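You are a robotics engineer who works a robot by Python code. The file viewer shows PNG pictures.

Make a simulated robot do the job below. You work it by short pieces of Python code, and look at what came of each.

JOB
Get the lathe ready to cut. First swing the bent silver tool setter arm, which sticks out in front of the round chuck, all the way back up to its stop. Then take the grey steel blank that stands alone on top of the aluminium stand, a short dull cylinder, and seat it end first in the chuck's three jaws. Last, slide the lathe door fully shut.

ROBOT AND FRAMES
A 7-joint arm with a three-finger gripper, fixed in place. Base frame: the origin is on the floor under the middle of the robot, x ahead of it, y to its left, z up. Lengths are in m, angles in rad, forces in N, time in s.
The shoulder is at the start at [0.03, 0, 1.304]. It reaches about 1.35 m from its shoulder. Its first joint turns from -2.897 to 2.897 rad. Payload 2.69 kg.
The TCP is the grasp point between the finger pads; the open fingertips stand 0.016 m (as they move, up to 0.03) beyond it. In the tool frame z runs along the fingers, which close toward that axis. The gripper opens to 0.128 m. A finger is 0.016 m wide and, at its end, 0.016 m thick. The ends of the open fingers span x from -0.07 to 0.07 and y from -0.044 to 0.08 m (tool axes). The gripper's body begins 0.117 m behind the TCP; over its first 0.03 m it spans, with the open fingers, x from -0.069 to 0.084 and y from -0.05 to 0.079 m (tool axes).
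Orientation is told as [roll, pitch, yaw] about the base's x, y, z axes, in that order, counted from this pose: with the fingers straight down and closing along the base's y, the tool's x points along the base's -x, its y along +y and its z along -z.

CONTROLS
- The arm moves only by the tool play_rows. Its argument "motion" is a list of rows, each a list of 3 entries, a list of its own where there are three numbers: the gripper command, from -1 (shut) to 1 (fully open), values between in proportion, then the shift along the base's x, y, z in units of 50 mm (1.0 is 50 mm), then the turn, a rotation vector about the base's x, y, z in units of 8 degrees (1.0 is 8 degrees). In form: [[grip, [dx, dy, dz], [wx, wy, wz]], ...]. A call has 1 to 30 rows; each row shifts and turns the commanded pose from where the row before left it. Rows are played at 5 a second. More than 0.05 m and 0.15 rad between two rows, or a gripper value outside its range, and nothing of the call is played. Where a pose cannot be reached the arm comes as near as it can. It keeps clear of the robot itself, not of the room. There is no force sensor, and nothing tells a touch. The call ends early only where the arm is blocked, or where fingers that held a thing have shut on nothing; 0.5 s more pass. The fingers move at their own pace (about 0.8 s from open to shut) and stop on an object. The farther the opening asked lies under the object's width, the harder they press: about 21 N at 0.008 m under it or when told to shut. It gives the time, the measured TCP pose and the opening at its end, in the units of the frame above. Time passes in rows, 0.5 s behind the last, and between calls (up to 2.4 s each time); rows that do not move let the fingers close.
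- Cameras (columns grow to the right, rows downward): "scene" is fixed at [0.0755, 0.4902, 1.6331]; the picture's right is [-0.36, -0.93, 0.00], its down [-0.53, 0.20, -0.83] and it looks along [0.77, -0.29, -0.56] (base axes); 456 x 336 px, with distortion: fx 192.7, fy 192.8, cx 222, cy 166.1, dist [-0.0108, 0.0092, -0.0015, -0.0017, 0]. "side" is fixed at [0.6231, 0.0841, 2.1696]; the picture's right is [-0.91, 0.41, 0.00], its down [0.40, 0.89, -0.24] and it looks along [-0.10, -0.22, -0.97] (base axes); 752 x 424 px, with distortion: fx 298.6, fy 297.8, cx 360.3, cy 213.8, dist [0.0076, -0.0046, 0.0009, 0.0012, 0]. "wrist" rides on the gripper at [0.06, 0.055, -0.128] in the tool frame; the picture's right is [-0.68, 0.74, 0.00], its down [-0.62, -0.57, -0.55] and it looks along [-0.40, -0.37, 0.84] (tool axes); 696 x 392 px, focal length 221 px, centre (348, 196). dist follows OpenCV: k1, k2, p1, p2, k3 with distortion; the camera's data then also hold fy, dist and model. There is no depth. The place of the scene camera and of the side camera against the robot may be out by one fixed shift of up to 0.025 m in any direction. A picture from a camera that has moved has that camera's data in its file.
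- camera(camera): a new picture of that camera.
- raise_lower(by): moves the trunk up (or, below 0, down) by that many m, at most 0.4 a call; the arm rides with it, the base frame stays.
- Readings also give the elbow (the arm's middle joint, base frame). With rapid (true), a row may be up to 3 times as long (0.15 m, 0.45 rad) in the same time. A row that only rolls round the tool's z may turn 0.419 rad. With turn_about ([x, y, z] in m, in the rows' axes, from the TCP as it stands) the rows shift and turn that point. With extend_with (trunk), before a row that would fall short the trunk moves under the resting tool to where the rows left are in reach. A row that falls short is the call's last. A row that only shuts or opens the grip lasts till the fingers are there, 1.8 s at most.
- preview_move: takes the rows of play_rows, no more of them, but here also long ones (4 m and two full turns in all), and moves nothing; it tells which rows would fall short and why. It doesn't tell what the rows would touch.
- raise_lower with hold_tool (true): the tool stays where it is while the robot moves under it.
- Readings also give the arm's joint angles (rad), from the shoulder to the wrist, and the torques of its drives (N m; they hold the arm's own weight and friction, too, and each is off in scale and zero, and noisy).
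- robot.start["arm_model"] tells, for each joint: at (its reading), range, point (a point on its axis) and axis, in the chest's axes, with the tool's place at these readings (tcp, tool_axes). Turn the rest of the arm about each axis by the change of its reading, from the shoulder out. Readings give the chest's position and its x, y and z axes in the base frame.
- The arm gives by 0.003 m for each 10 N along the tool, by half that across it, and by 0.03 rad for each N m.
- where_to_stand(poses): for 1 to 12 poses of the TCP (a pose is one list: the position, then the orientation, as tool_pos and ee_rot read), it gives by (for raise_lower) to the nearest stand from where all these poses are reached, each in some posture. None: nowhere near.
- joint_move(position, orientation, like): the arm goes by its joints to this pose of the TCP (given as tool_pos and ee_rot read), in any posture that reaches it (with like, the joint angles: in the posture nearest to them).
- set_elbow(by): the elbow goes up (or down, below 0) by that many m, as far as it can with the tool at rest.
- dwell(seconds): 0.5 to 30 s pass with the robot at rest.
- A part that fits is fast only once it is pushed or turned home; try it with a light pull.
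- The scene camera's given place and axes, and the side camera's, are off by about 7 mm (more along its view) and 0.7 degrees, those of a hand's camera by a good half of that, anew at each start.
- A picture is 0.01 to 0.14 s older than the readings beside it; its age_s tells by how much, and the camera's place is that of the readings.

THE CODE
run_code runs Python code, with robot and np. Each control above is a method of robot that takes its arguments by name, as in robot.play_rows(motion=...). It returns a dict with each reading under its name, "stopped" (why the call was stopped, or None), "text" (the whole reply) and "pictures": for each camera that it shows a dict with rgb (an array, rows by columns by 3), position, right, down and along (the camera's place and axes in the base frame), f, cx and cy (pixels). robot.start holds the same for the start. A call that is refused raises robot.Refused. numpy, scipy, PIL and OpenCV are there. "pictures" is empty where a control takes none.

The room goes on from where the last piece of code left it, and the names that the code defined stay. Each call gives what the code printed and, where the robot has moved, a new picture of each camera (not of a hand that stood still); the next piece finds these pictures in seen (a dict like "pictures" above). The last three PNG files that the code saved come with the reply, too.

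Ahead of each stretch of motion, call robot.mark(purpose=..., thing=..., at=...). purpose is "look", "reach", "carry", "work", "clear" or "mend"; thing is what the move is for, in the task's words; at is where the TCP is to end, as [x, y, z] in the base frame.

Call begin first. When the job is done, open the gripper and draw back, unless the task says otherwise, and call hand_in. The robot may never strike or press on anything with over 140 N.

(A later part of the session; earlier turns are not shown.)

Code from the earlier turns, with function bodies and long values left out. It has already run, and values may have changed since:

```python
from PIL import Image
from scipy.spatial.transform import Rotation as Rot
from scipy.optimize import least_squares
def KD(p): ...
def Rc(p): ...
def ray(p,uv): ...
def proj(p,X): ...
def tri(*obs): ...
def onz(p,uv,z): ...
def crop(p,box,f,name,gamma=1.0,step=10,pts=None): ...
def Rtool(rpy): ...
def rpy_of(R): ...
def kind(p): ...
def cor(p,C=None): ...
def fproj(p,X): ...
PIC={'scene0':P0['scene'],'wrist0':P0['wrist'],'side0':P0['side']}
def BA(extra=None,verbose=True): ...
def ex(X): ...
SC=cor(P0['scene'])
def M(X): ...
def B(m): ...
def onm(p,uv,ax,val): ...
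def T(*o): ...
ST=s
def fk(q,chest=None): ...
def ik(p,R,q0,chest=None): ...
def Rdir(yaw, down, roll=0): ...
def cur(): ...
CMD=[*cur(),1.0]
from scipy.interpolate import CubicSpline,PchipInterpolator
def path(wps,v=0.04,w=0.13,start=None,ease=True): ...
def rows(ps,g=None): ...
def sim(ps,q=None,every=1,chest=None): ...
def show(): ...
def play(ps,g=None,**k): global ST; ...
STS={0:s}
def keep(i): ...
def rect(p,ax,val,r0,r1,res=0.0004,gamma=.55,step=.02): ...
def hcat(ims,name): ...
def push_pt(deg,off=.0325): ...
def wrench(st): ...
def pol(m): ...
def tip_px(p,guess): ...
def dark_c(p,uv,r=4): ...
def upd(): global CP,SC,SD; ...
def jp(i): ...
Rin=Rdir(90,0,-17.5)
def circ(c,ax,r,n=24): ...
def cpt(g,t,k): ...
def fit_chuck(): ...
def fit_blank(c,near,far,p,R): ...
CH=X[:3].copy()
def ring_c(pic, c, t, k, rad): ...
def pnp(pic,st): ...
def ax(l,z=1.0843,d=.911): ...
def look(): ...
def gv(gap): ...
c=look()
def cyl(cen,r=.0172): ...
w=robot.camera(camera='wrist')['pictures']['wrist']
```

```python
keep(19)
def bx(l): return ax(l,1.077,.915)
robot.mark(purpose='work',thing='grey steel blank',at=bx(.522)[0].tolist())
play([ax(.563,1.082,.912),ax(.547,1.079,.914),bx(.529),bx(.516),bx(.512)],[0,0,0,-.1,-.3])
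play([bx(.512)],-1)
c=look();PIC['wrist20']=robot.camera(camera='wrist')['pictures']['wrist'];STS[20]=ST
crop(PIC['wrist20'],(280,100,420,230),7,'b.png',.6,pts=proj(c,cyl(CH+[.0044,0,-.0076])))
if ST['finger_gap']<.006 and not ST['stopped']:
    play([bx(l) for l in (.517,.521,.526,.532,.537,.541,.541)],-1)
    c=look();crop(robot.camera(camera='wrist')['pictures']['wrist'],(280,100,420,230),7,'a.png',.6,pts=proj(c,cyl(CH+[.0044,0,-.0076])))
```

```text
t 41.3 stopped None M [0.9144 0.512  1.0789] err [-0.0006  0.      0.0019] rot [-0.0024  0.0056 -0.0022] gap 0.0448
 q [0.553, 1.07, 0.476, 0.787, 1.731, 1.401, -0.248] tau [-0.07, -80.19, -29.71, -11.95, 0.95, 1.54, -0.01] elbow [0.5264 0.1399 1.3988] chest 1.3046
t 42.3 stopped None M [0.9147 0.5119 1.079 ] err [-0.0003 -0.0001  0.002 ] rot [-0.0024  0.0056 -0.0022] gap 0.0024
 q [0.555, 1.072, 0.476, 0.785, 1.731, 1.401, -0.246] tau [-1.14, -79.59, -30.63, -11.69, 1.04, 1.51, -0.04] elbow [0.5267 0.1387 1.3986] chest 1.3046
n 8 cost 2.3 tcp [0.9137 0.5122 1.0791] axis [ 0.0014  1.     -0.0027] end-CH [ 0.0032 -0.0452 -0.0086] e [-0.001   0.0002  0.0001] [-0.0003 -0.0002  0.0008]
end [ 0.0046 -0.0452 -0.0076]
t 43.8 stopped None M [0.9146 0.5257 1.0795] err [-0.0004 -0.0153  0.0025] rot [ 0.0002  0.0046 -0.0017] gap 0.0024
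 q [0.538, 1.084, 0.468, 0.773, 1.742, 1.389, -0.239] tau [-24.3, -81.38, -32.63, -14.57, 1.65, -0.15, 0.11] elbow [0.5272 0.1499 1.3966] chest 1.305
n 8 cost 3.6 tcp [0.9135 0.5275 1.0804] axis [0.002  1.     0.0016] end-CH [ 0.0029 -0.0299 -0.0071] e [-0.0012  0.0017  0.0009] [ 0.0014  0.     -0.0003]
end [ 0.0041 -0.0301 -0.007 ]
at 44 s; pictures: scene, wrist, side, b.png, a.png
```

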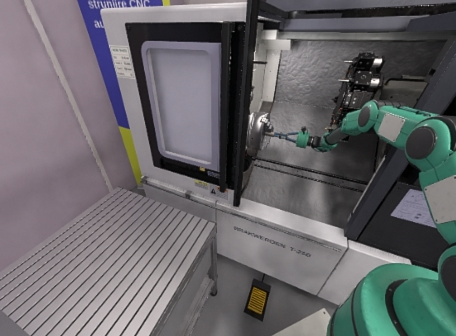

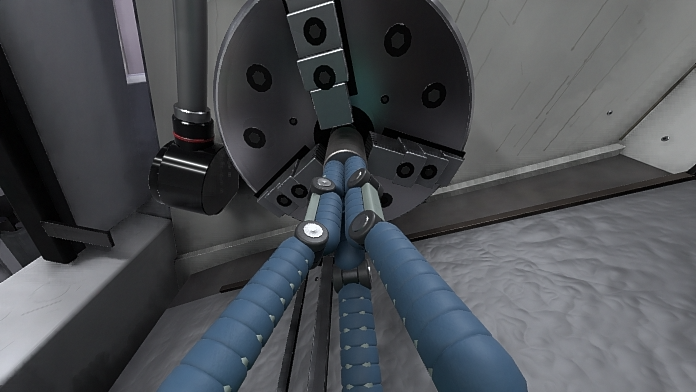

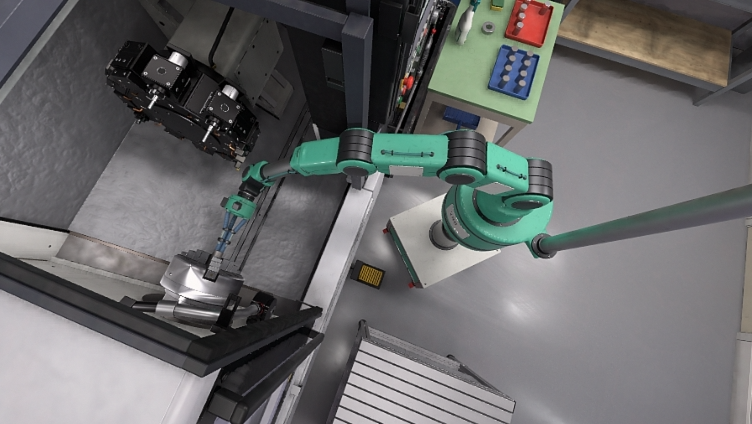

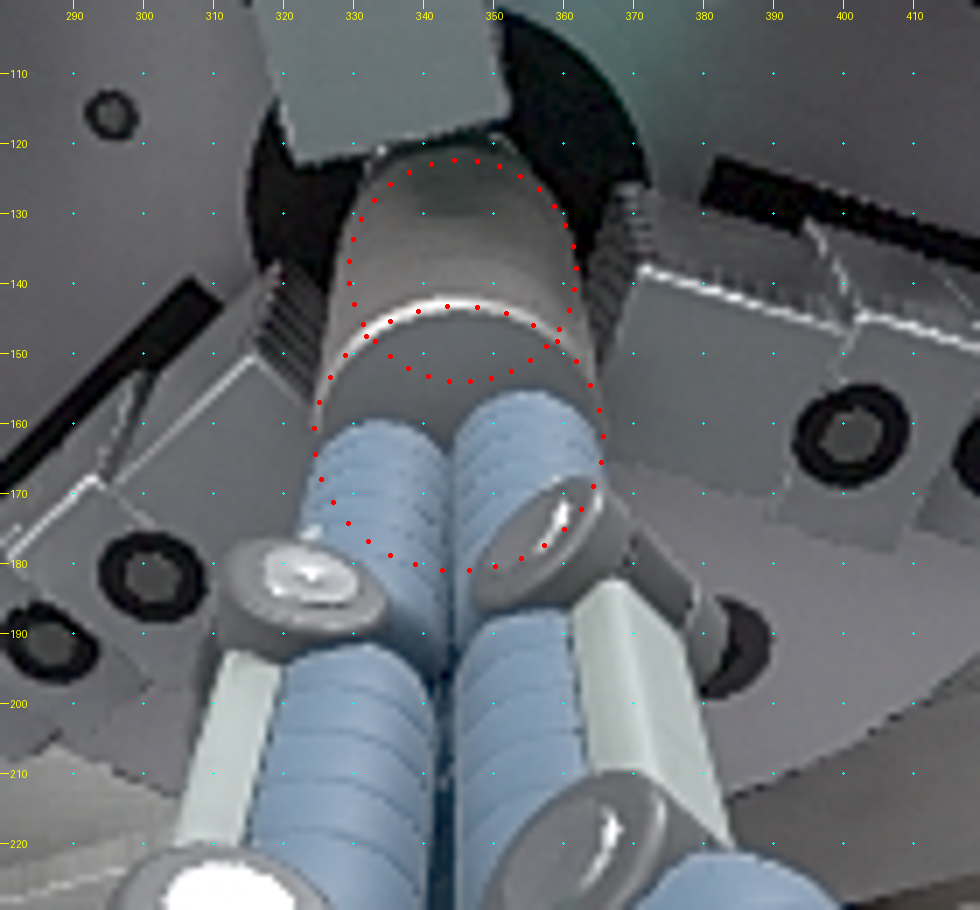

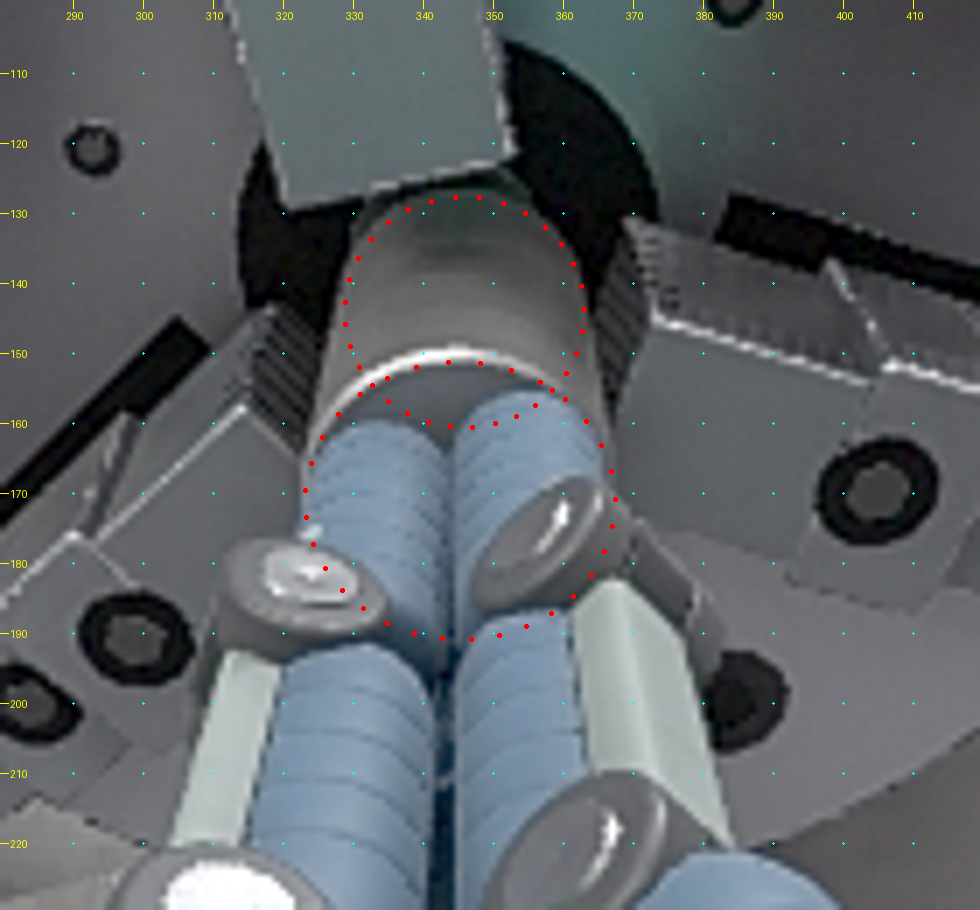

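```python
keep(21);upd()
def grid(ims,n,name):
    w,h=ims[0].size;o=Image.new('RGB',(w*n,h*((len(ims)+n-1)//n)))
    for i,im in enumerate(ims):o.paste(im,(w*(i%n),h*(i//n)))
    o.save(name)
grid([rect(CP[k],2,1.0,(.40,.60),(.81,.61),.0004,.45) for k in ('scene1','side1','wrist0','wrist1','wrist7','wrist8')],3,'a.png')
grid([rect(CP[k],2,1.18,(.40,.60),(.81,.61),.0004,.45) for k in ('scene1','side1','wrist0')],3,'b.png')
```

```text
at 44 s; pictures: a.png, b.png
```

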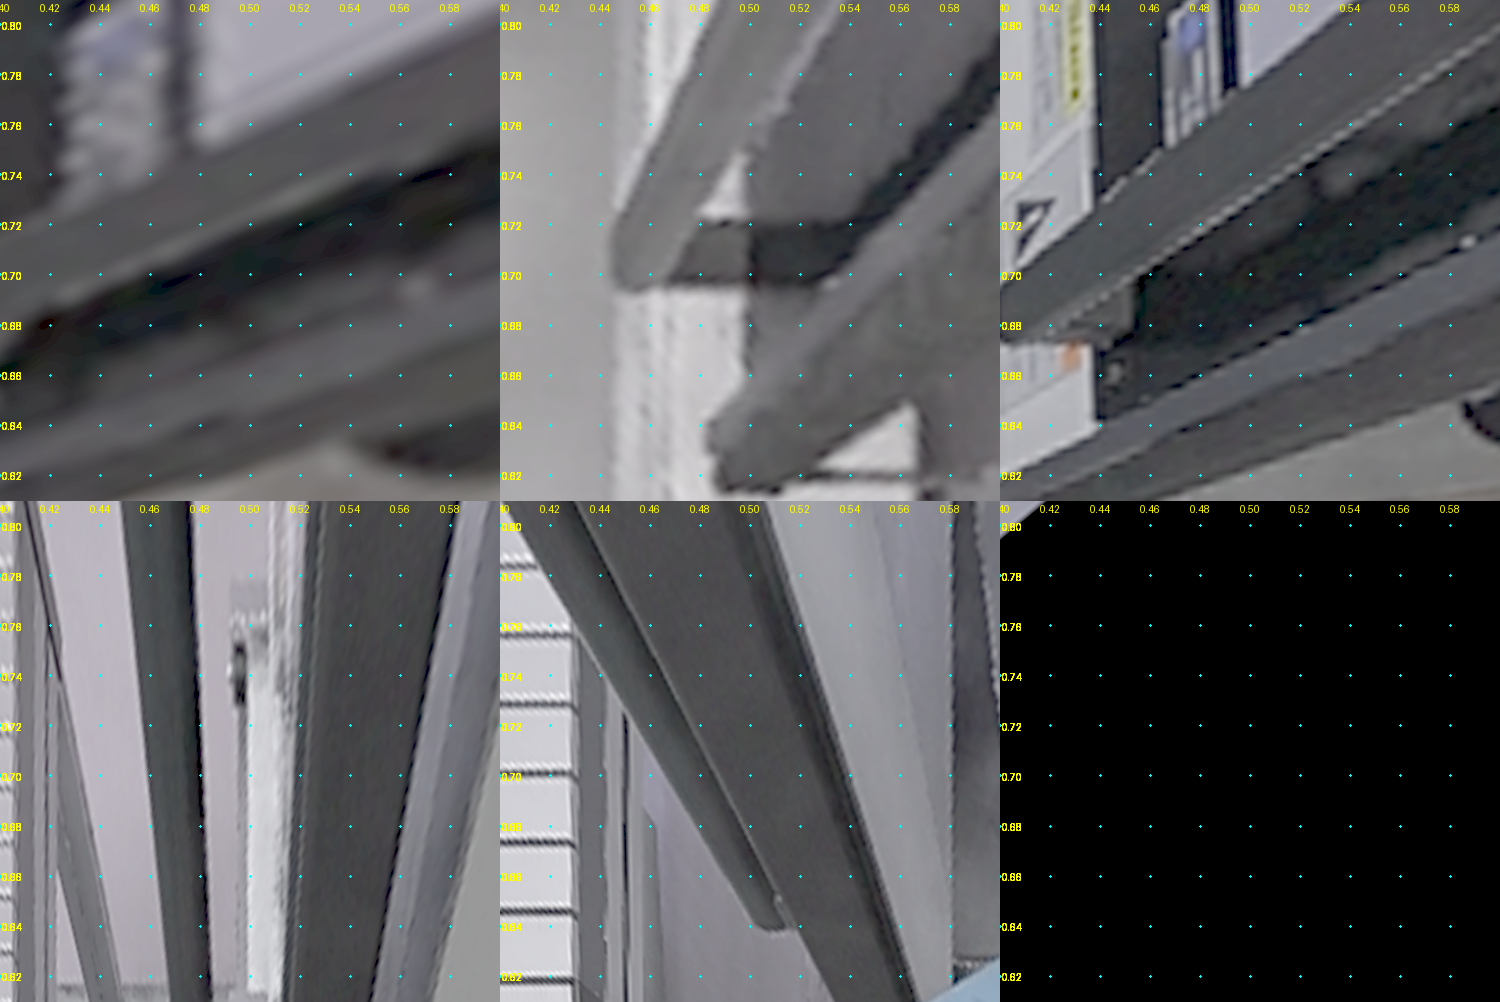

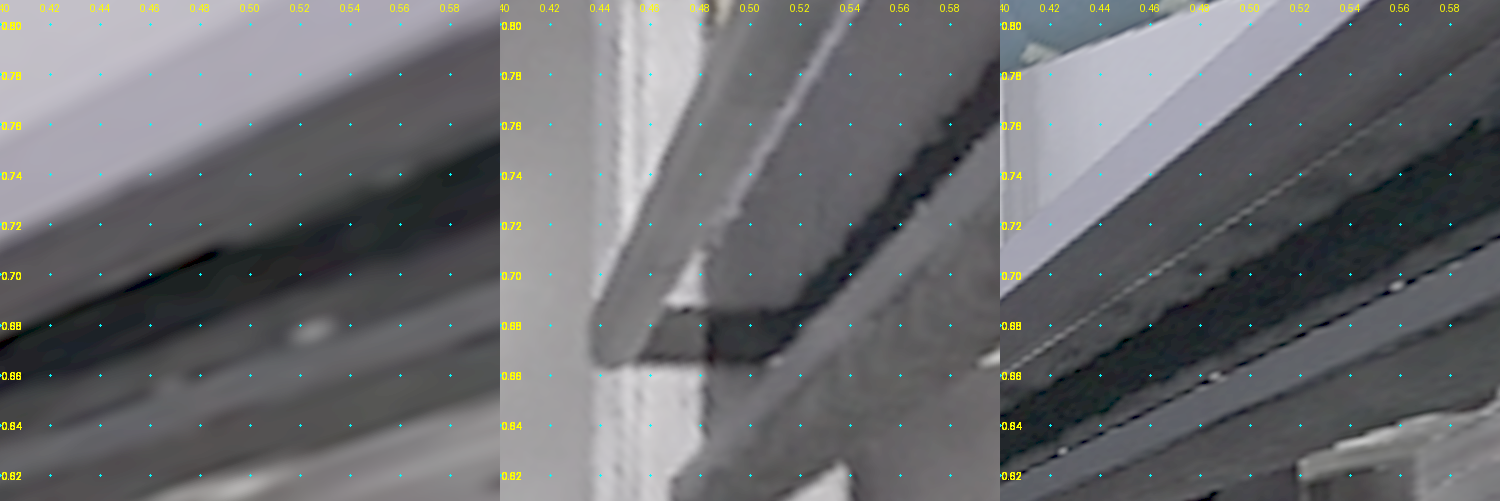

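```python
qn=np.array(ST['joint angles'])
psA=path([bx(.514),(B([.895,.500,1.077]),Rin),(B([.80,.49,1.08]),Rdir(86,3,-17.5))],v=.035)
qA=sim(psA)
for roll in (-90,-45,0,45,90,180):
    Rd=Rdir(-10,35,roll)
    for q0 in ([-.5,.7,.2,1.5,1.5,-1.2,0],[-.5,.7,.2,1.5,-1.5,1.2,0]):
        best=None
        for j7 in (-2,0,2):
            q0[6]=j7;q,e=ik(B([.42,.79,1.23]),Rd,np.array(q0))
            if best is None or e<best[1]: best=(q,e)
        q2,e2=ik(B([.478,.16,1.2]),Rd,best[0])
        print(roll,np.round(best[0],2),round(best[1],4),np.round(q2,2),round(e2,4),'turn',np.degrees(Rot.from_matrix(Rd@Rin.T).magnitude()).round())
```

```text
0 [ 0.54  1.1   0.46  0.76  1.74  1.39 -0.24] tcp [0.918 0.526 1.077] wr [0.92 0.25 1.08] el [0.53 0.15 1.39] 0.0
1 [ 0.56  1.04  0.5   0.82  1.73  1.41 -0.28] tcp [0.901 0.504 1.077] wr [0.9  0.22 1.08] el [0.52 0.14 1.41] 0.0
2 [ 0.56  0.96  0.56  0.91  1.74  1.4  -0.34] tcp [0.874 0.491 1.077] wr [0.87 0.21 1.08] el [0.51 0.13 1.44] 0.0
3 [ 0.56  0.87  0.61  1.    1.76  1.39 -0.41] tcp [0.845 0.486 1.078] wr [0.83 0.21 1.09] el [0.5  0.13 1.46] 0.0
4 [ 0.55  0.79  0.66  1.09  1.79  1.37 -0.46] tcp [0.815 0.487 1.079] wr [0.8  0.21 1.09] el [0.48 0.13 1.49] 0.0
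5 [ 0.54  0.76  0.68  1.12  1.81  1.36 -0.49] tcp [0.8  0.49 1.08] wr [0.78 0.21 1.09] el [0.47 0.13 1.5 ] 0.0
-90 [-0.57  0.68  0.13  1.44  2.05 -1.18 -0.17] 0.0 [ 0.13 -0.19  0.52  2.47  1.09 -0.76  0.45] 0.0001 turn 102.0
-90 [-0.57  0.65  0.19  1.4  -1.09  1.18  2.97] 0.0 [ 0.12 -0.95  1.32  2.03 -1.6   0.65  3.  ] 0.0001 turn 102.0
-45 [-0.57  0.66  0.17  1.42  2.05 -1.18  0.61] 0.0 [ 0.13 -0.23  0.56  2.44  1.1  -0.75  1.21] 0.0001 turn 99.0
-45 [-0.57  0.69  0.11  1.45 -1.09  1.18 -2.53] 0.0 [ 0.12 -0.18  0.5   2.48 -2.06  0.76 -1.9 ] 0.0001 turn 99.0
0 [-0.57  0.67  0.15  1.43 -1.09  1.18 -1.74] 0.0 [ 0.12 -0.21  0.54  2.45 -2.05  0.75 -1.13] 0.0001 turn 110.0
0 [-0.57  0.67  0.15  1.43 -1.09  1.18 -1.74] 0.0 [ 0.12 -0.21  0.54  2.45 -2.05  0.75 -1.13] 0.0001 turn 110.0
45 [-0.57  0.68  0.14  1.43  2.05 -1.18  2.18] 0.0 [ 0.13 -0.21  0.54  2.46  1.09 -0.75  2.8 ] 0.0001 turn 132.0
45 [-0.57  0.65  0.2   1.4  -1.09  1.18 -0.96] 0.0 [ 0.12 -0.25  0.59  2.43 -2.03  0.74 -0.37] 0.0001 turn 132.0
90 [-0.57  0.65  0.19  1.4   2.05 -1.18  2.97] 0.0 [ 0.13 -0.95  1.32  2.03  1.54 -0.65  3.  ] 0.0001 turn 160.0
90 [-0.57  0.68  0.13  1.44 -1.09  1.18 -0.17] 0.0 [ 0.12 -0.2   0.52  2.47 -2.05  0.76  0.45] 0.0001 turn 160.0
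180 [-0.57  0.67  0.15  1.43  2.05 -1.18 -1.74] 0.0 [ 0.13 -0.21  0.54  2.46  1.09 -0.75 -1.13] 0.0001 turn 143.0
180 [-0.57  0.69  0.11  1.45 -1.09  1.18  1.4 ] 0.0 [ 0.12 -0.18  0.5   2.48 -2.06  0.76  2.03] 0.0001 turn 143.0
at 44 s; pictures: none, as the robot has not moved
```

```python
Rd=Rdir(-10,35,-90)
qB,_=ik(B([.42,.795,1.22]),Rd,np.array([-.57,.6,.25,1.4,2.05,-1.18,-.17]))
def hybrid(qa,qb,Pm,n):
    Pm=np.array(Pm);t=np.r_[0,np.cumsum(np.linalg.norm(np.diff(Pm,axis=0),axis=1))];f=PchipInterpolator(t/t[-1],Pm)
    wt=np.r_[.6,np.ones(n-2),.5];us=np.cumsum(wt)/wt.sum();q=qa.copy();out=[]
    for u_ in us:
        u_=min(u_,1);w_=qa[4:]+(qb[4:]-qa[4:])*u_;p_=B(f(u_));q4=q[:4].copy()
        so=least_squares(lambda x:np.r_[(fk(np.r_[x,w_])[0]-p_)*100,(x-q4)*.3],q4);q=np.r_[so.x,w_];out.append((p_,fk(q)[1]))
    out=[(a,Rot.from_matrix(b).as_matrix()) for a,b in out]
    return out
psB=hybrid(qA,qB,[[.80,.49,1.08],[.56,.50,1.12],[.40,.62,1.18],[.385,.76,1.215],[.42,.795,1.22]],18)
q=sim(psB,qA)
for a,b in psB[::2]:
    z=M(b[:,2]);print(np.round(M(a),3),round(np.degrees(np.arctan2(z[1],z[0]))),round(np.degrees(-np.arcsin(z[2]))))
rr=rows(psA+psB);print(max(np.linalg.norm(r[1]) for r in rr),max(np.linalg.norm(r[2]) for r in rr),Rot.from_matrix(psB[-1][1]@Rd.T).magnitude())
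print(robot.preview_move(motion=rows(psA+psB+[(B([.478,.78,1.2]),Rd),(B([.478,.5,1.2]),Rd),(B([.478,.3,1.2]),Rd),(B([.478,.16,1.2]),Rd),(B([.478,.10,1.2]),Rd)]))['text'])
```

```text
0 [ 0.52  0.67  0.71  1.22  1.82  1.27 -0.48] tcp [0.775 0.49  1.082] wr [0.75 0.21 1.12] el [0.45 0.14 1.53] 0.0
1 [ 0.49  0.53  0.73  1.37  1.83  1.12 -0.46] tcp [0.735 0.491 1.087] wr [0.69 0.22 1.16] el [0.42 0.14 1.58] 0.0
2 [ 0.45  0.41  0.74  1.49  1.85  0.97 -0.44] tcp [0.696 0.492 1.093] wr [0.65 0.24 1.2 ] el [0.38 0.15 1.63] 0.0
3 [ 0.4   0.31  0.75  1.59  1.87  0.82 -0.43] tcp [0.658 0.493 1.099] wr [0.6  0.26 1.24] el [0.34 0.15 1.66] 0.0
4 [ 0.34  0.22  0.74  1.68  1.88  0.68 -0.41] tcp [0.622 0.495 1.106] wr [0.56 0.28 1.27] el [0.3  0.16 1.7 ] 0.0
5 [ 0.27  0.14  0.73  1.75  1.9   0.53 -0.4 ] tcp [0.588 0.498 1.113] wr [0.52 0.3  1.3 ] el [0.26 0.16 1.72] 0.0
6 [ 0.19  0.08  0.72  1.81  1.92  0.38 -0.39] tcp [0.555 0.501 1.121] wr [0.47 0.33 1.33] el [0.23 0.16 1.74] 0.0
7 [ 0.09  0.02  0.71  1.85  1.95  0.23 -0.38] tcp [0.519 0.511 1.131] wr [0.43 0.36 1.35] el [0.19 0.16 1.76] 0.0
8 [-0.02 -0.02  0.71  1.86  1.97  0.08 -0.37] tcp [0.483 0.529 1.142] wr [0.38 0.4  1.37] el [0.16 0.17 1.77] 0.0
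9 [-0.13 -0.06  0.72  1.85  1.98 -0.07 -0.34] tcp [0.449 0.553 1.154] wr [0.34 0.44 1.38] el [0.14 0.17 1.77] 0.0
10 [-0.25 -0.06  0.72  1.81  1.98 -0.22 -0.31] tcp [0.421 0.581 1.165] wr [0.3  0.48 1.4 ] el [0.12 0.18 1.77] 0.0
11 [-0.34 -0.03  0.71  1.76  1.98 -0.37 -0.29] tcp [0.403 0.61  1.176] wr [0.26 0.53 1.4 ] el [0.11 0.2  1.77] 0.0
12 [-0.41  0.03  0.69  1.7   1.99 -0.51 -0.26] tcp [0.396 0.64  1.187] wr [0.24 0.57 1.41] el [0.1  0.23 1.76] 0.0
13 [-0.48  0.11  0.66  1.61  2.   -0.66 -0.24] tcp [0.391 0.678 1.197] wr [0.21 0.63 1.41] el [0.1  0.26 1.74] 0.0
14 [-0.54  0.21  0.63  1.5   2.01 -0.81 -0.22] tcp [0.387 0.718 1.207] wr [0.19 0.69 1.4 ] el [0.09 0.3  1.73] 0.0
15 [-0.58  0.31  0.59  1.39  2.03 -0.95 -0.2 ] tcp [0.385 0.754 1.214] wr [0.17 0.74 1.4 ] el [0.09 0.34 1.7 ] 0.0
16 [-0.58  0.44  0.55  1.26  2.04 -1.1  -0.18] tcp [0.402 0.783 1.219] wr [0.18 0.8  1.39] el [0.09 0.38 1.67] 0.0
17 [-0.57  0.51  0.52  1.19  2.05 -1.17 -0.17] tcp [0.42  0.795 1.22 ] wr [0.19 0.83 1.38] el [0.1  0.4  1.65] 0.0
[0.775 0.49  1.082] 84 8
[0.696 0.492 1.093] 79 23
[0.622 0.495 1.106] 73 36
[0.555 0.501 1.121] 65 47
[0.483 0.529 1.142] 53 54
[0.421 0.581 1.165] 39 55
[0.396 0.64  1.187] 22 52
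[0.387 0.718 1.207] 9 45
[0.402 0.783 1.219] -4 37
0.8696335450963495 1.0746281919073892 0.041243689161773046
every row is in reach
at 44 s; pictures: scene, wrist, side
```

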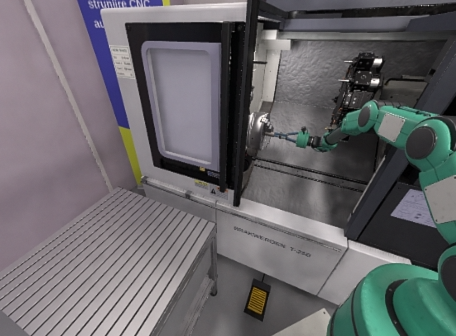

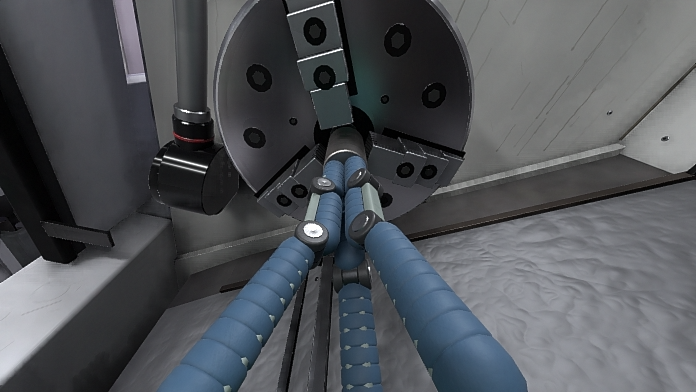

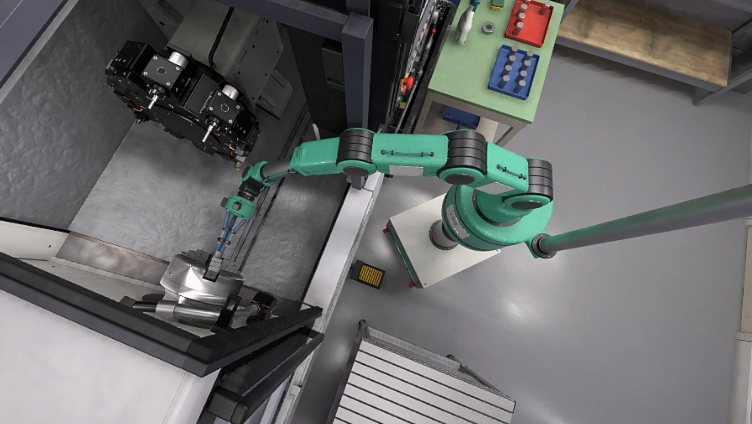

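```python
psA=[bx(.531),bx(.521),bx(.513)]+path([(B([.885,.503,1.077]),Rdir(89,0,-17.5)),(B([.80,.492,1.08]),Rdir(86,3,-17.5))],v=.038,start=bx(.513))
robot.mark(purpose='clear',thing='grey steel blank',at=psA[-1][0].tolist())
play(psA,-1)
w=robot.camera(camera='wrist')['pictures']['wrist'];c,_,_=pnp(w,ST)
crop(w,(350,60,530,230),6,'a.png',.6,pts=proj(c,cyl(CH+[.0044,0,-.0076])))
```

```text
t 45.9 stopped None M [0.7987 0.4921 1.0807] err [-0.0013  0.0001  0.0007] rot [0.0017 0.0032 0.0006] gap 0.0024
 q [0.539, 0.752, 0.688, 1.126, 1.81, 1.358, -0.485] tau [-0.36, -68.19, -28.06, -9.76, 0.73, 1.8, -0.05] elbow [0.4732 0.1353 1.4968] chest 1.3046
n 8 cost 3.3 tcp [0.7965 0.4907 1.0815] axis [ 0.071   0.9962 -0.0498] end-CH [-0.1104 -0.067  -0.0086] e [-0.0021 -0.0014  0.0008] [ 0.001   0.0008 -0.0022]
at 46 s; pictures: scene, wrist, side, a.png
```

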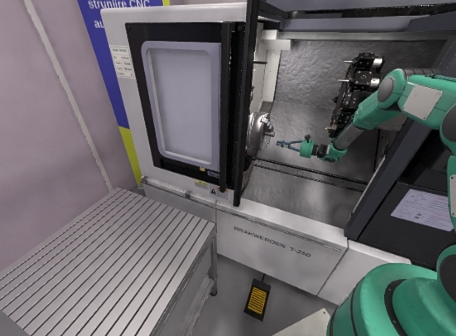

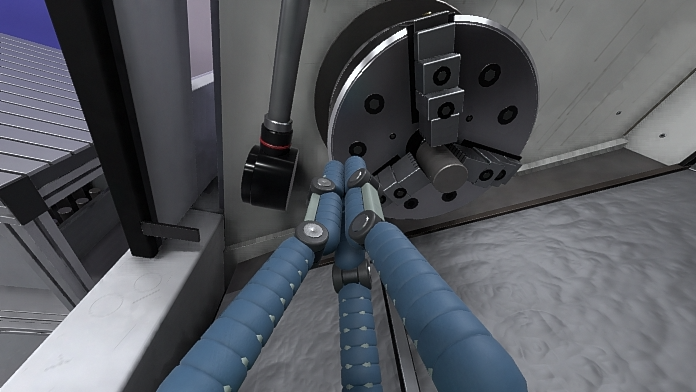

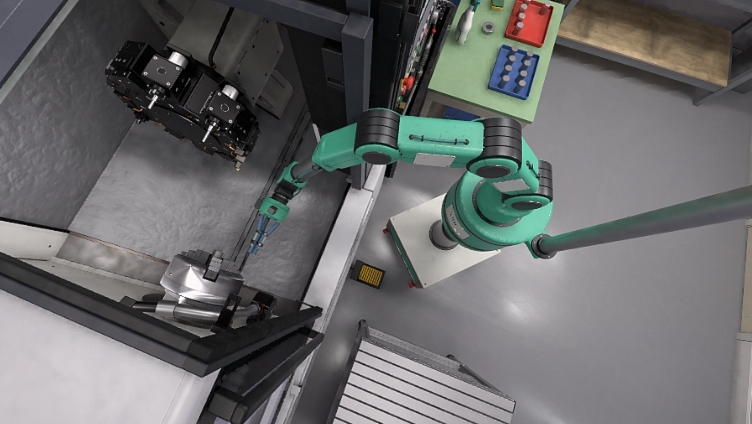

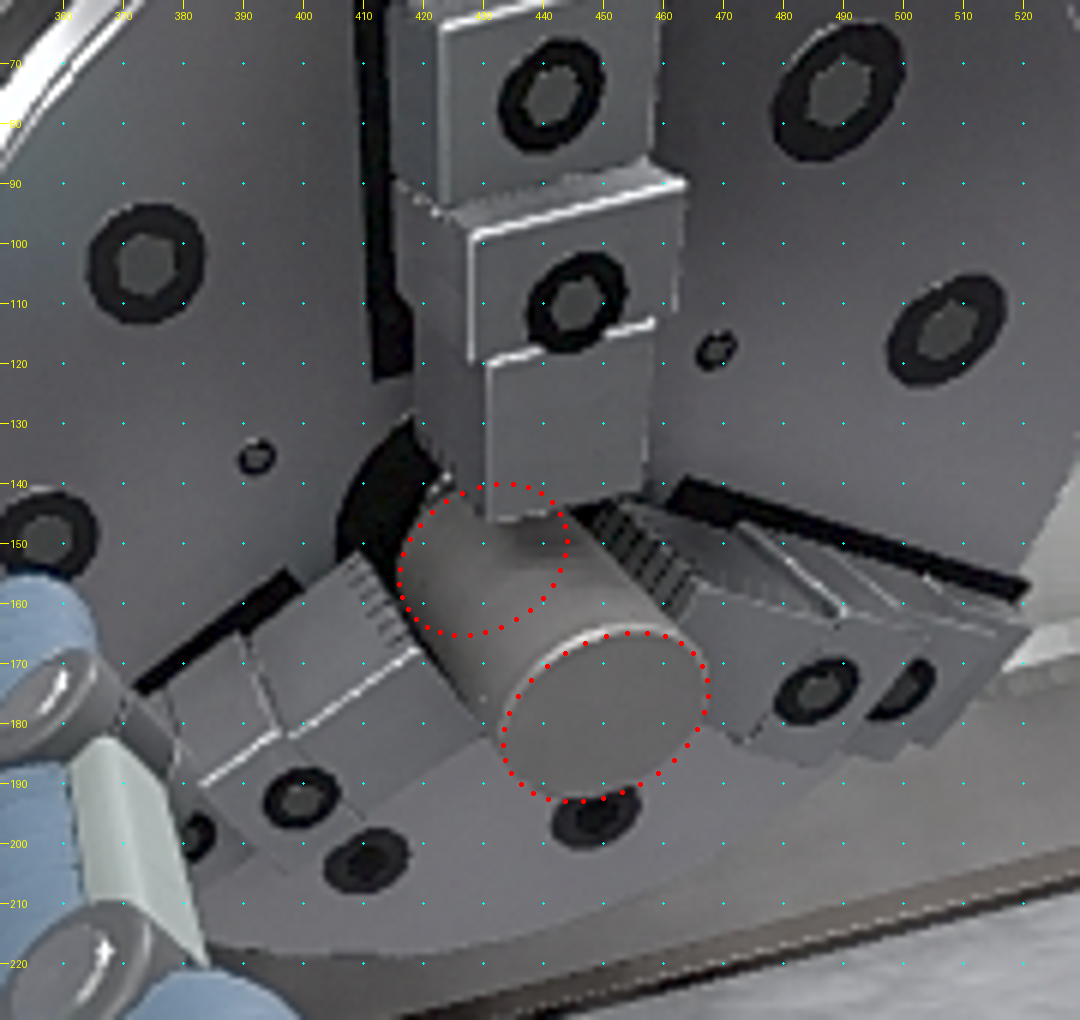

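```python
keep(22)
qA,_=ik(CMD[0],CMD[1],np.array(ST['joint angles']))
psB=hybrid(qA,qB,[M(CMD[0]),[.56,.50,1.12],[.40,.62,1.18],[.385,.76,1.215],[.42,.795,1.22]],20)
psB[-1]=(psB[-1][0],Rd)
rr=rows(psB);print(max(np.linalg.norm(r[1]) for r in rr),max(np.linalg.norm(r[2]) for r in rr))
pv=robot.preview_move(motion=rr)['text'];print(pv)
if pv.startswith('every row'):
    robot.mark(purpose='reach',thing='lathe door handle',at=B([.478,.77,1.2]).tolist())
    play(psB,-1)
```

```text
0.780879487154214 0.9727923468548946
every row is in reach
t 50.4 stopped None M [0.4194 0.7934 1.2211] err [-0.0006 -0.0016  0.0011] rot [0.0015 0.0006 0.0016] gap 0.0024
 q [-0.574, 0.527, 0.478, 1.206, 2.066, -1.194, -0.208] tau [-0.15, -65.61, -30.76, -12.75, -1.14, -1.37, 0.01] elbow [0.1061 0.4069 1.6538] chest 1.3014
at 50 s; pictures: scene, wrist, side
```

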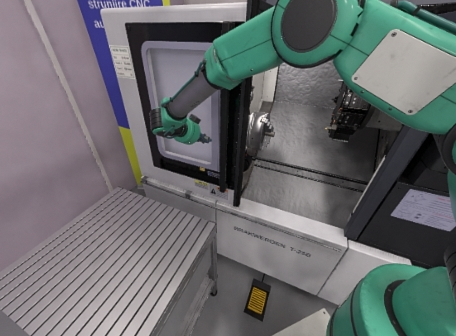

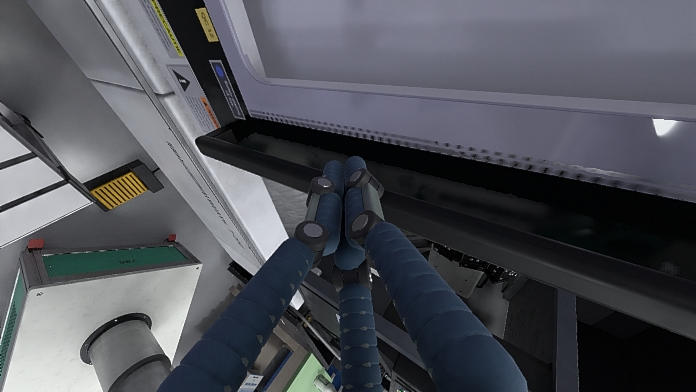

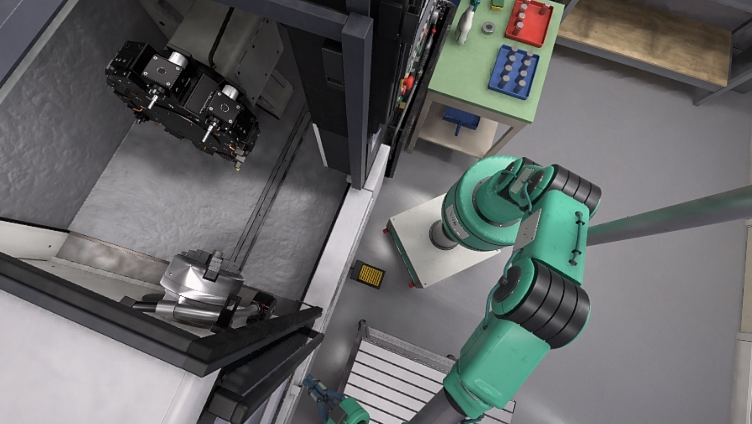

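```python
keep(23);upd()
pts=[B([d+.032*(z-1),l,z]) for z in np.arange(.9,1.4,.02) for d,l in ((.459,.711),(.479,.744))]
crop(PIC['wrist23'],(150,0,696,320),2,'a.png',.4,step=20,pts=proj(CP['wrist23'],pts))
print('yellow label',T((CP['wrist23'],(207,24)),(CP['wrist0'],(481,204.5)),(SC,(202,169))))
print('blue label',T((CP['wrist23'],(220,71)),(CP['wrist8'],(659,335))))
rect(CP['wrist23'],2,1.2,(.40,.60),(.81,.61),.0004,.4).save('b.png')
ps=path([(B([.482,.785,1.2]),Rd),(B([.482,.2,1.2]),Rd)],v=.04);sim(ps,every=3)
```

```text
yellow label (array([0.5176, 0.8854, 0.955 ]), [[-0.2, 0.3], [-1.1, -0.1], [-0.4, -0.3]])
blue label (array([0.5136, 0.8331, 0.9461]), [[0.4, 0.6], [0.8, -0.5]])
0 [-0.55  0.54  0.48  1.2   2.06 -1.18 -0.21] tcp [0.438 0.794 1.214] wr [0.21 0.83 1.37] el [0.11 0.41 1.64] 0.0
3 [-0.43  0.48  0.52  1.27  1.97 -1.06 -0.2 ] tcp [0.527 0.733 1.2  ] wr [0.3  0.77 1.36] el [0.16 0.38 1.66] 0.0
6 [-0.31  0.33  0.6   1.44  1.86 -0.96 -0.13] tcp [0.575 0.628 1.2  ] wr [0.35 0.67 1.36] el [0.17 0.32 1.69] 0.0
9 [-0.22  0.14  0.69  1.63  1.73 -0.87 -0.03] tcp [0.582 0.513 1.2  ] wr [0.36 0.55 1.36] el [0.17 0.25 1.73] 0.0
12 [-0.14 -0.06  0.77  1.84  1.59 -0.82  0.07] tcp [0.56  0.398 1.2  ] wr [0.33 0.44 1.36] el [0.14 0.18 1.76] 0.0
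15 [-0.05 -0.26  0.83  2.04  1.45 -0.78  0.16] tcp [0.521 0.289 1.2  ] wr [0.3  0.33 1.36] el [0.1  0.11 1.78] 0.0
18 [ 0.04 -0.44  0.86  2.22  1.34 -0.73  0.22] tcp [0.482 0.2   1.2  ] wr [0.26 0.24 1.36] el [0.05 0.05 1.78] 0.0
at 50 s; pictures: a.png, b.png
```

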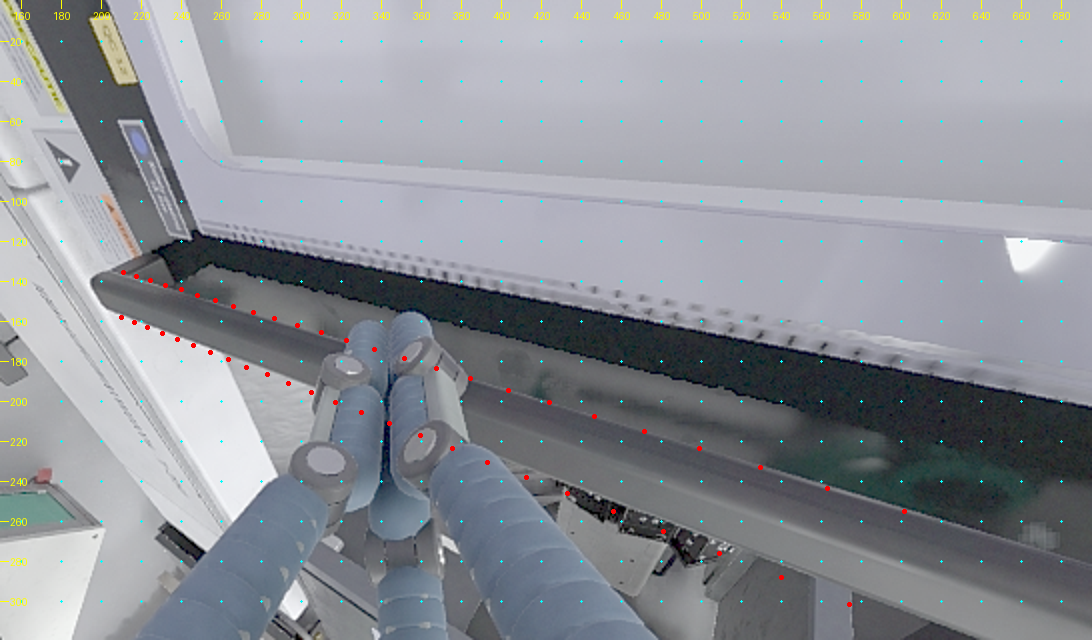

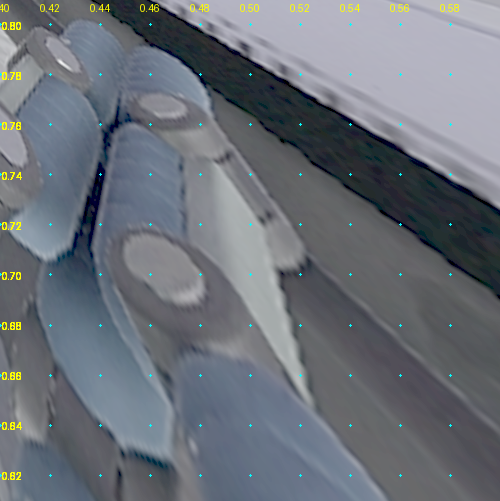

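```python
def dp(l,d=.478,z=1.2): return (B([d,l,z]),Rd)
play([dp(.793,.44,1.213),dp(.787,.465,1.204),dp(.779)],-1)
robot.mark(purpose='work',thing='lathe door',at=dp(.165)[0].tolist())
play([dp(l) for l in (.771,.763,.753,.740,.725,.712)],-1)
```

```text
t 51.5 stopped None M [0.4775 0.7785 1.2011] err [-0.0005 -0.0005  0.0011] rot [ 0.0012  0.0014 -0.0009] gap 0.0024
 q [-0.503, 0.539, 0.49, 1.21, 2.025, -1.131, -0.209] tau [-1.16, -66.21, -30.46, -12.83, -1.13, -1.33, -0.03] elbow [0.1327 0.4083 1.6402] chest 1.3014
t 53.1 stopped None M [0.477  0.7108 1.201 ] err [-0.001  -0.0012  0.001 ] rot [0.0022 0.0017 0.0001] gap 0.0024
 q [-0.48, 0.408, 0.552, 1.358, 1.976, -1.08, -0.138] tau [0.86, -56.93, -27.53, -10.07, -0.55, -1.95, 0.08] elbow [0.1325 0.3671 1.6745] chest 1.3014
at 53 s; pictures: scene, wrist, side
```

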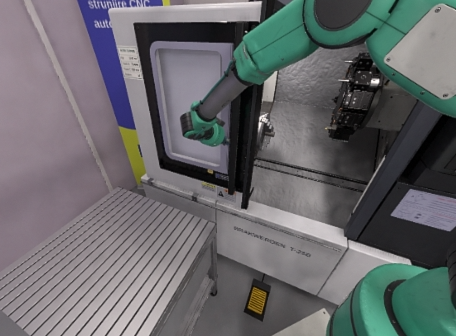

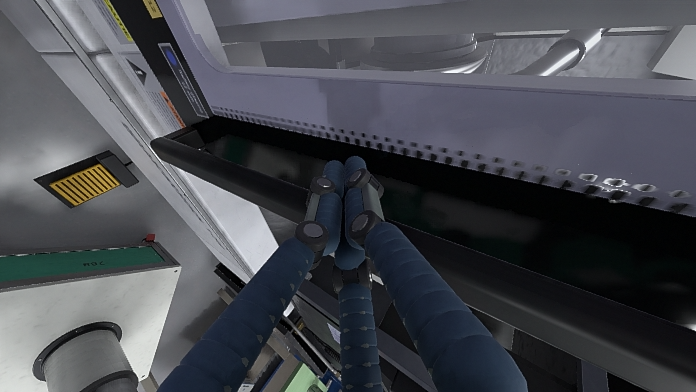

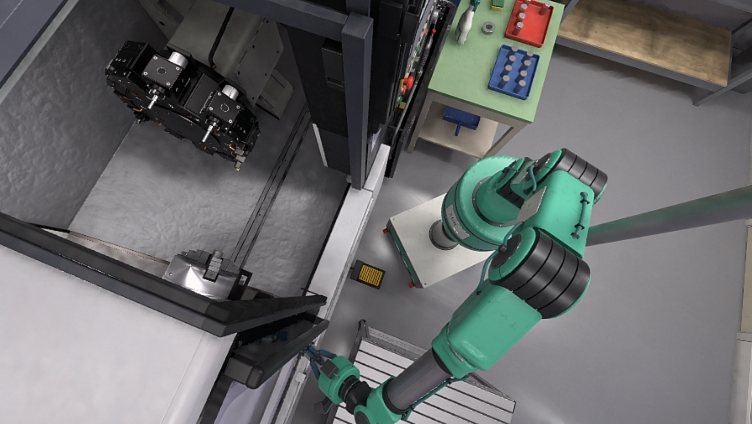

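```python
keep(24)
st=np.r_[.010,.018,.024,np.full(13,.028),.025,.021,.017,.013,.009,.005];ls=.712-np.cumsum(st);print(ls[-1],len(ls))
ps=[dp(l) for l in ls]
pv=robot.preview_move(motion=rows(ps))['text'];print(pv)
if pv.startswith('every row'): play(ps,-1)
```

```text
0.20599999999999974 22
every row is in reach
t 58.0 stopped None M [0.4782 0.207  1.2012] err [0.0002 0.001  0.0012] rot [ 0.0008 -0.0005  0.0002] gap 0.0024
 q [0.012, -0.436, 0.855, 2.217, 1.363, -0.747, 0.213] tau [5.92, -12.26, -20.75, -5.1, 0.81, -5.87, 0.18] elbow [0.0455 0.0455 1.7842] chest 1.3013
at 58 s; pictures: scene, wrist, side
```

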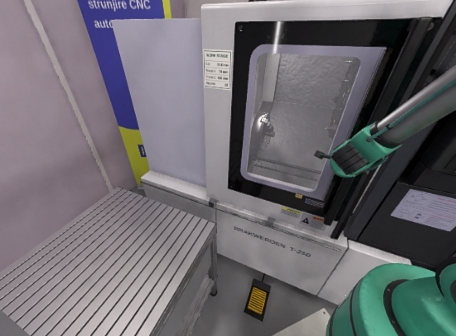

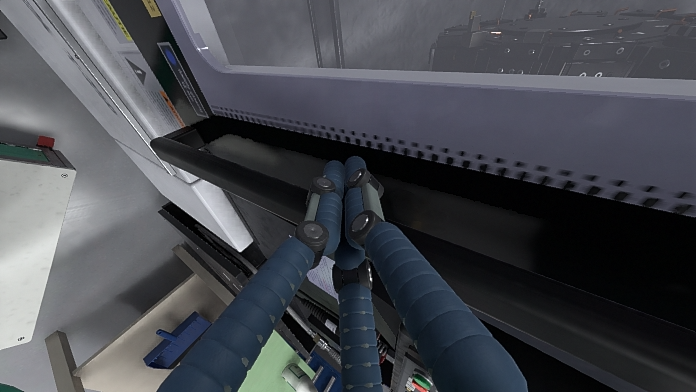

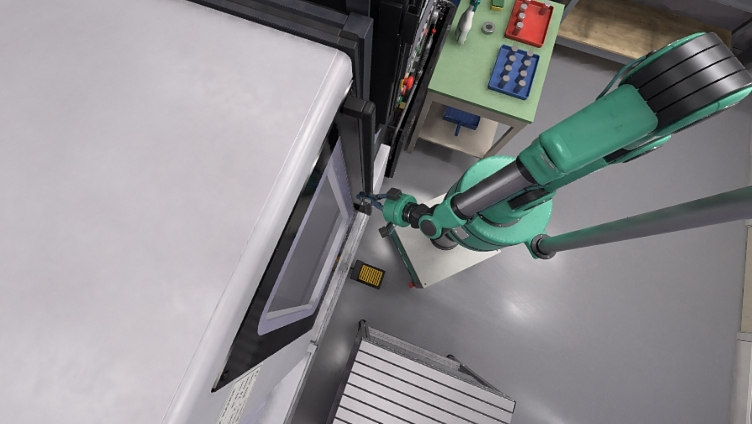

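```python
keep(25);upd()
crop(PIC['side25'],(240,0,420,130),7,'a.png',.45)
crop(PIC['scene25'],(290,170,400,270),10,'b.png',.45)
crop(PIC['wrist25'],(130,100,330,280),6,'c.png',.45)
print('yellow label',T((CP['wrist25'],(152,5)),(SC,(299,197))))
```

```text
yellow label (array([0.5201, 0.3186, 0.9471]), [[0.4, 1.2], [-0.2, -0.1]])
at 58 s; pictures: a.png, b.png, c.png
```

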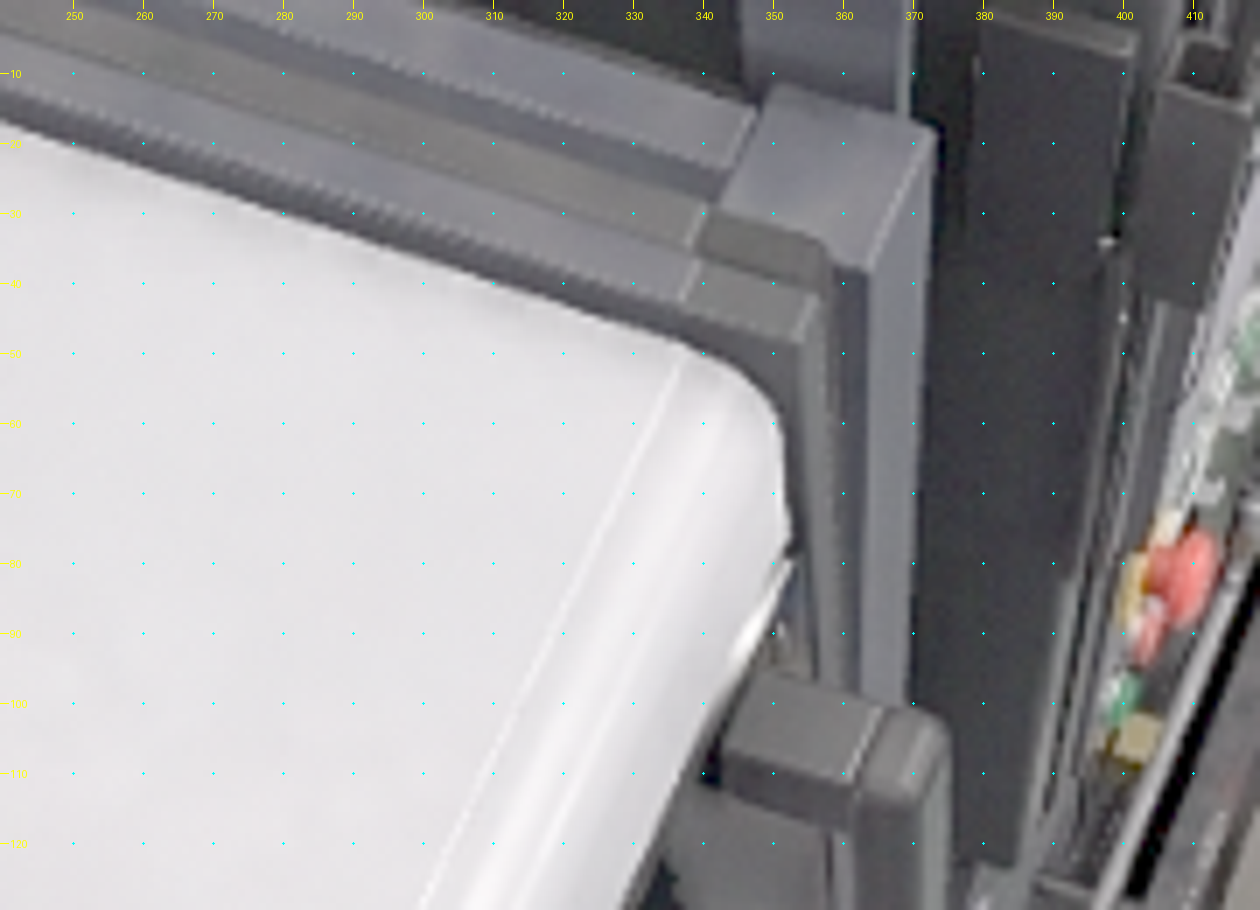

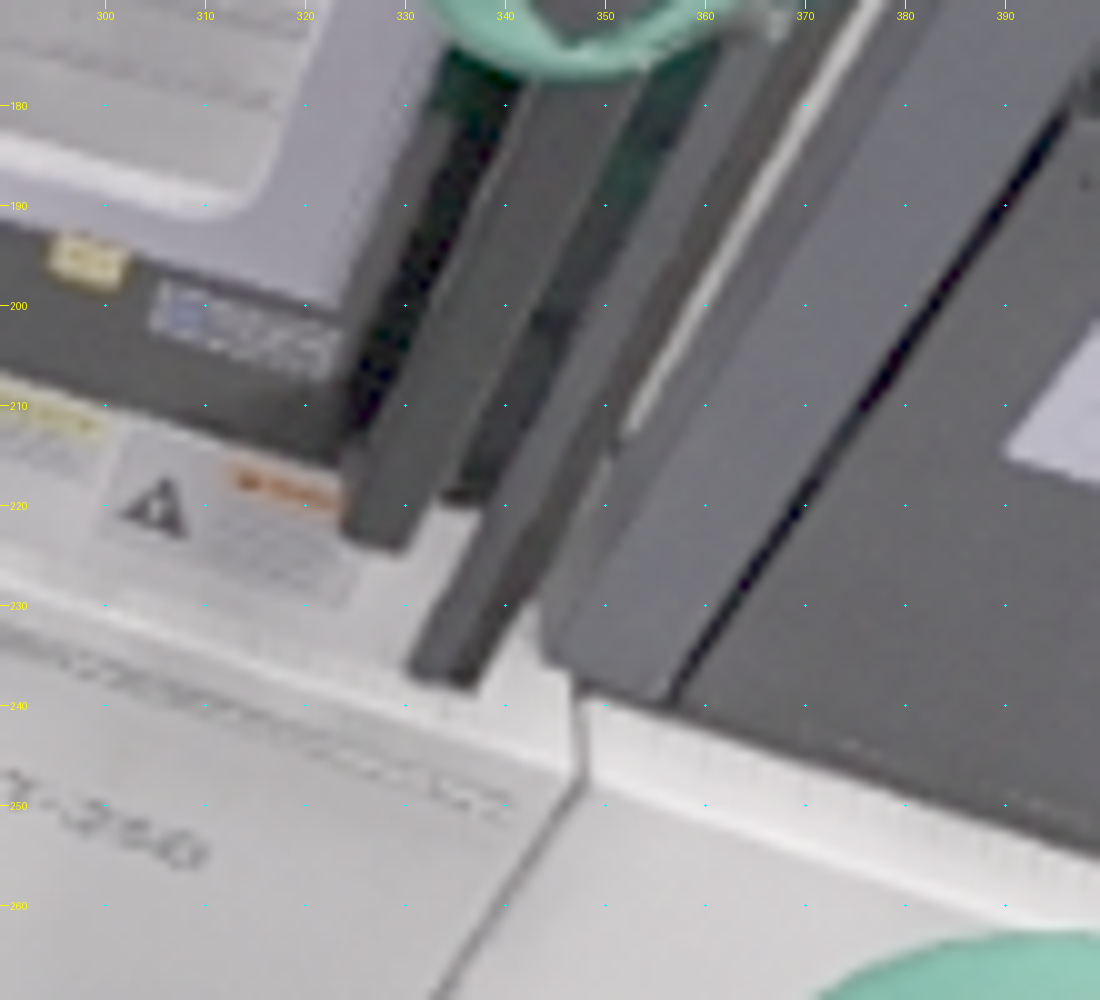

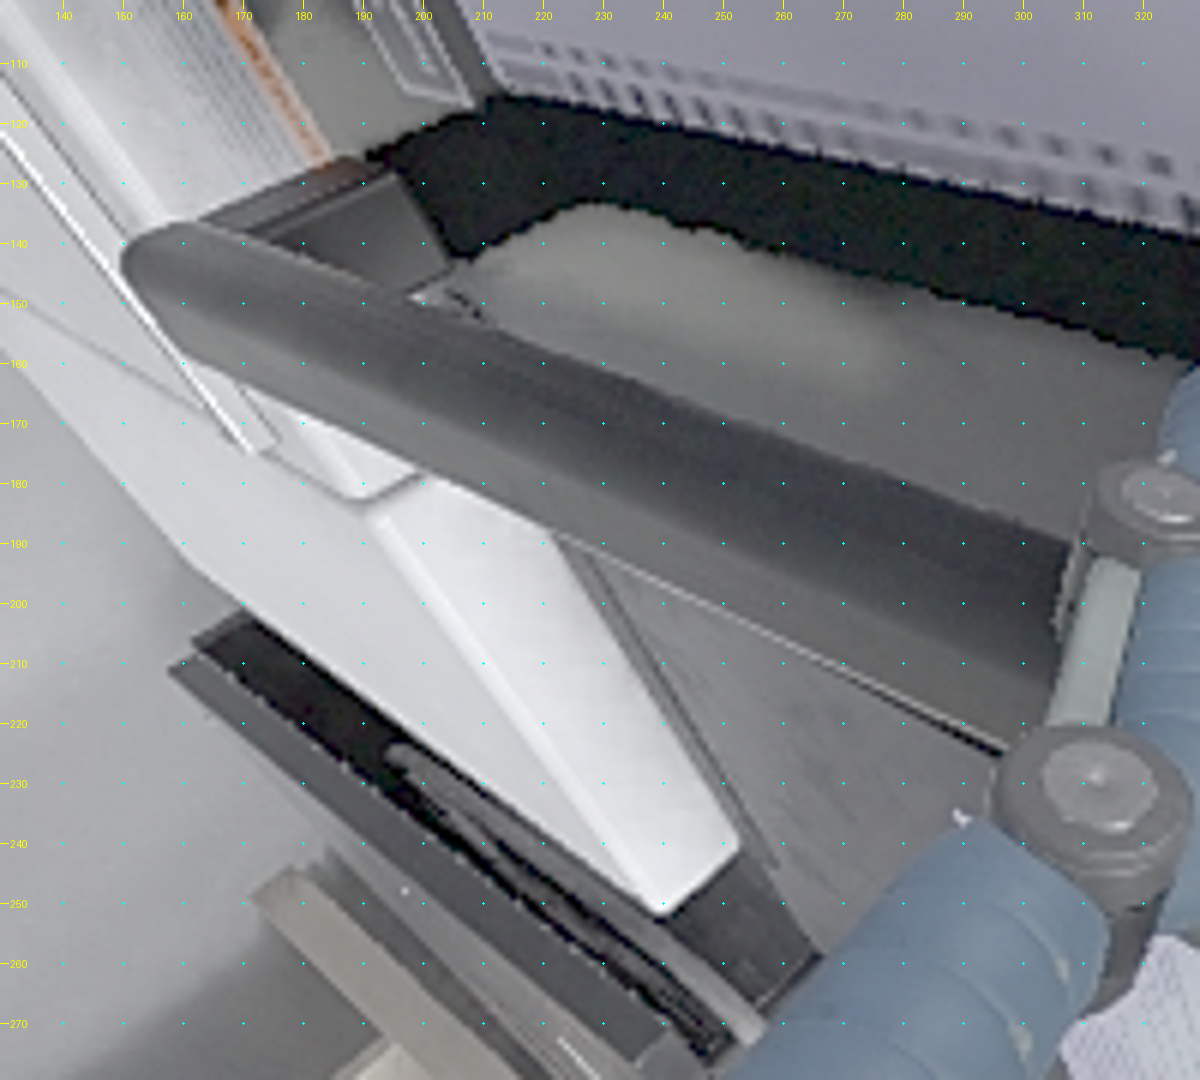

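```python
for seq in ([.199,.190,.182,.176],[.170],[.164],[.158],[.152]):
    play([dp(l) for l in seq],-1)
    e=M(cur()[0]-CMD[0])[1]
    if ST['stopped'] or e>.0045 or ST['joint torques'][0]>12: print('load at',seq);break
```

```text
t 59.1 stopped None M [0.4773 0.1762 1.2009] err [-0.0007  0.0002  0.0009] rot [0.0031 0.002  0.0021] gap 0.0024
 q [0.086, -0.487, 0.866, 2.255, 1.29, -0.709, 0.223] tau [2.59, -16.14, -19.89, -8.26, -0.06, -4.18, 0.1] elbow [0.0331 0.0305 1.7852] chest 1.3013
t 59.7 stopped None M [0.4774 0.1759 1.2009] err [-0.0006  0.0059  0.0009] rot [-0.0007  0.0007 -0.0009] gap 0.0024
 q [0.086, -0.485, 0.866, 2.255, 1.293, -0.714, 0.223] tau [11.55, -14.02, -18.03, -4.07, 1.7, -8.23, 0.04] elbow [0.0363 0.0334 1.7859] chest 1.3022
load at [0.17]
at 60 s; pictures: scene, wrist, side
```

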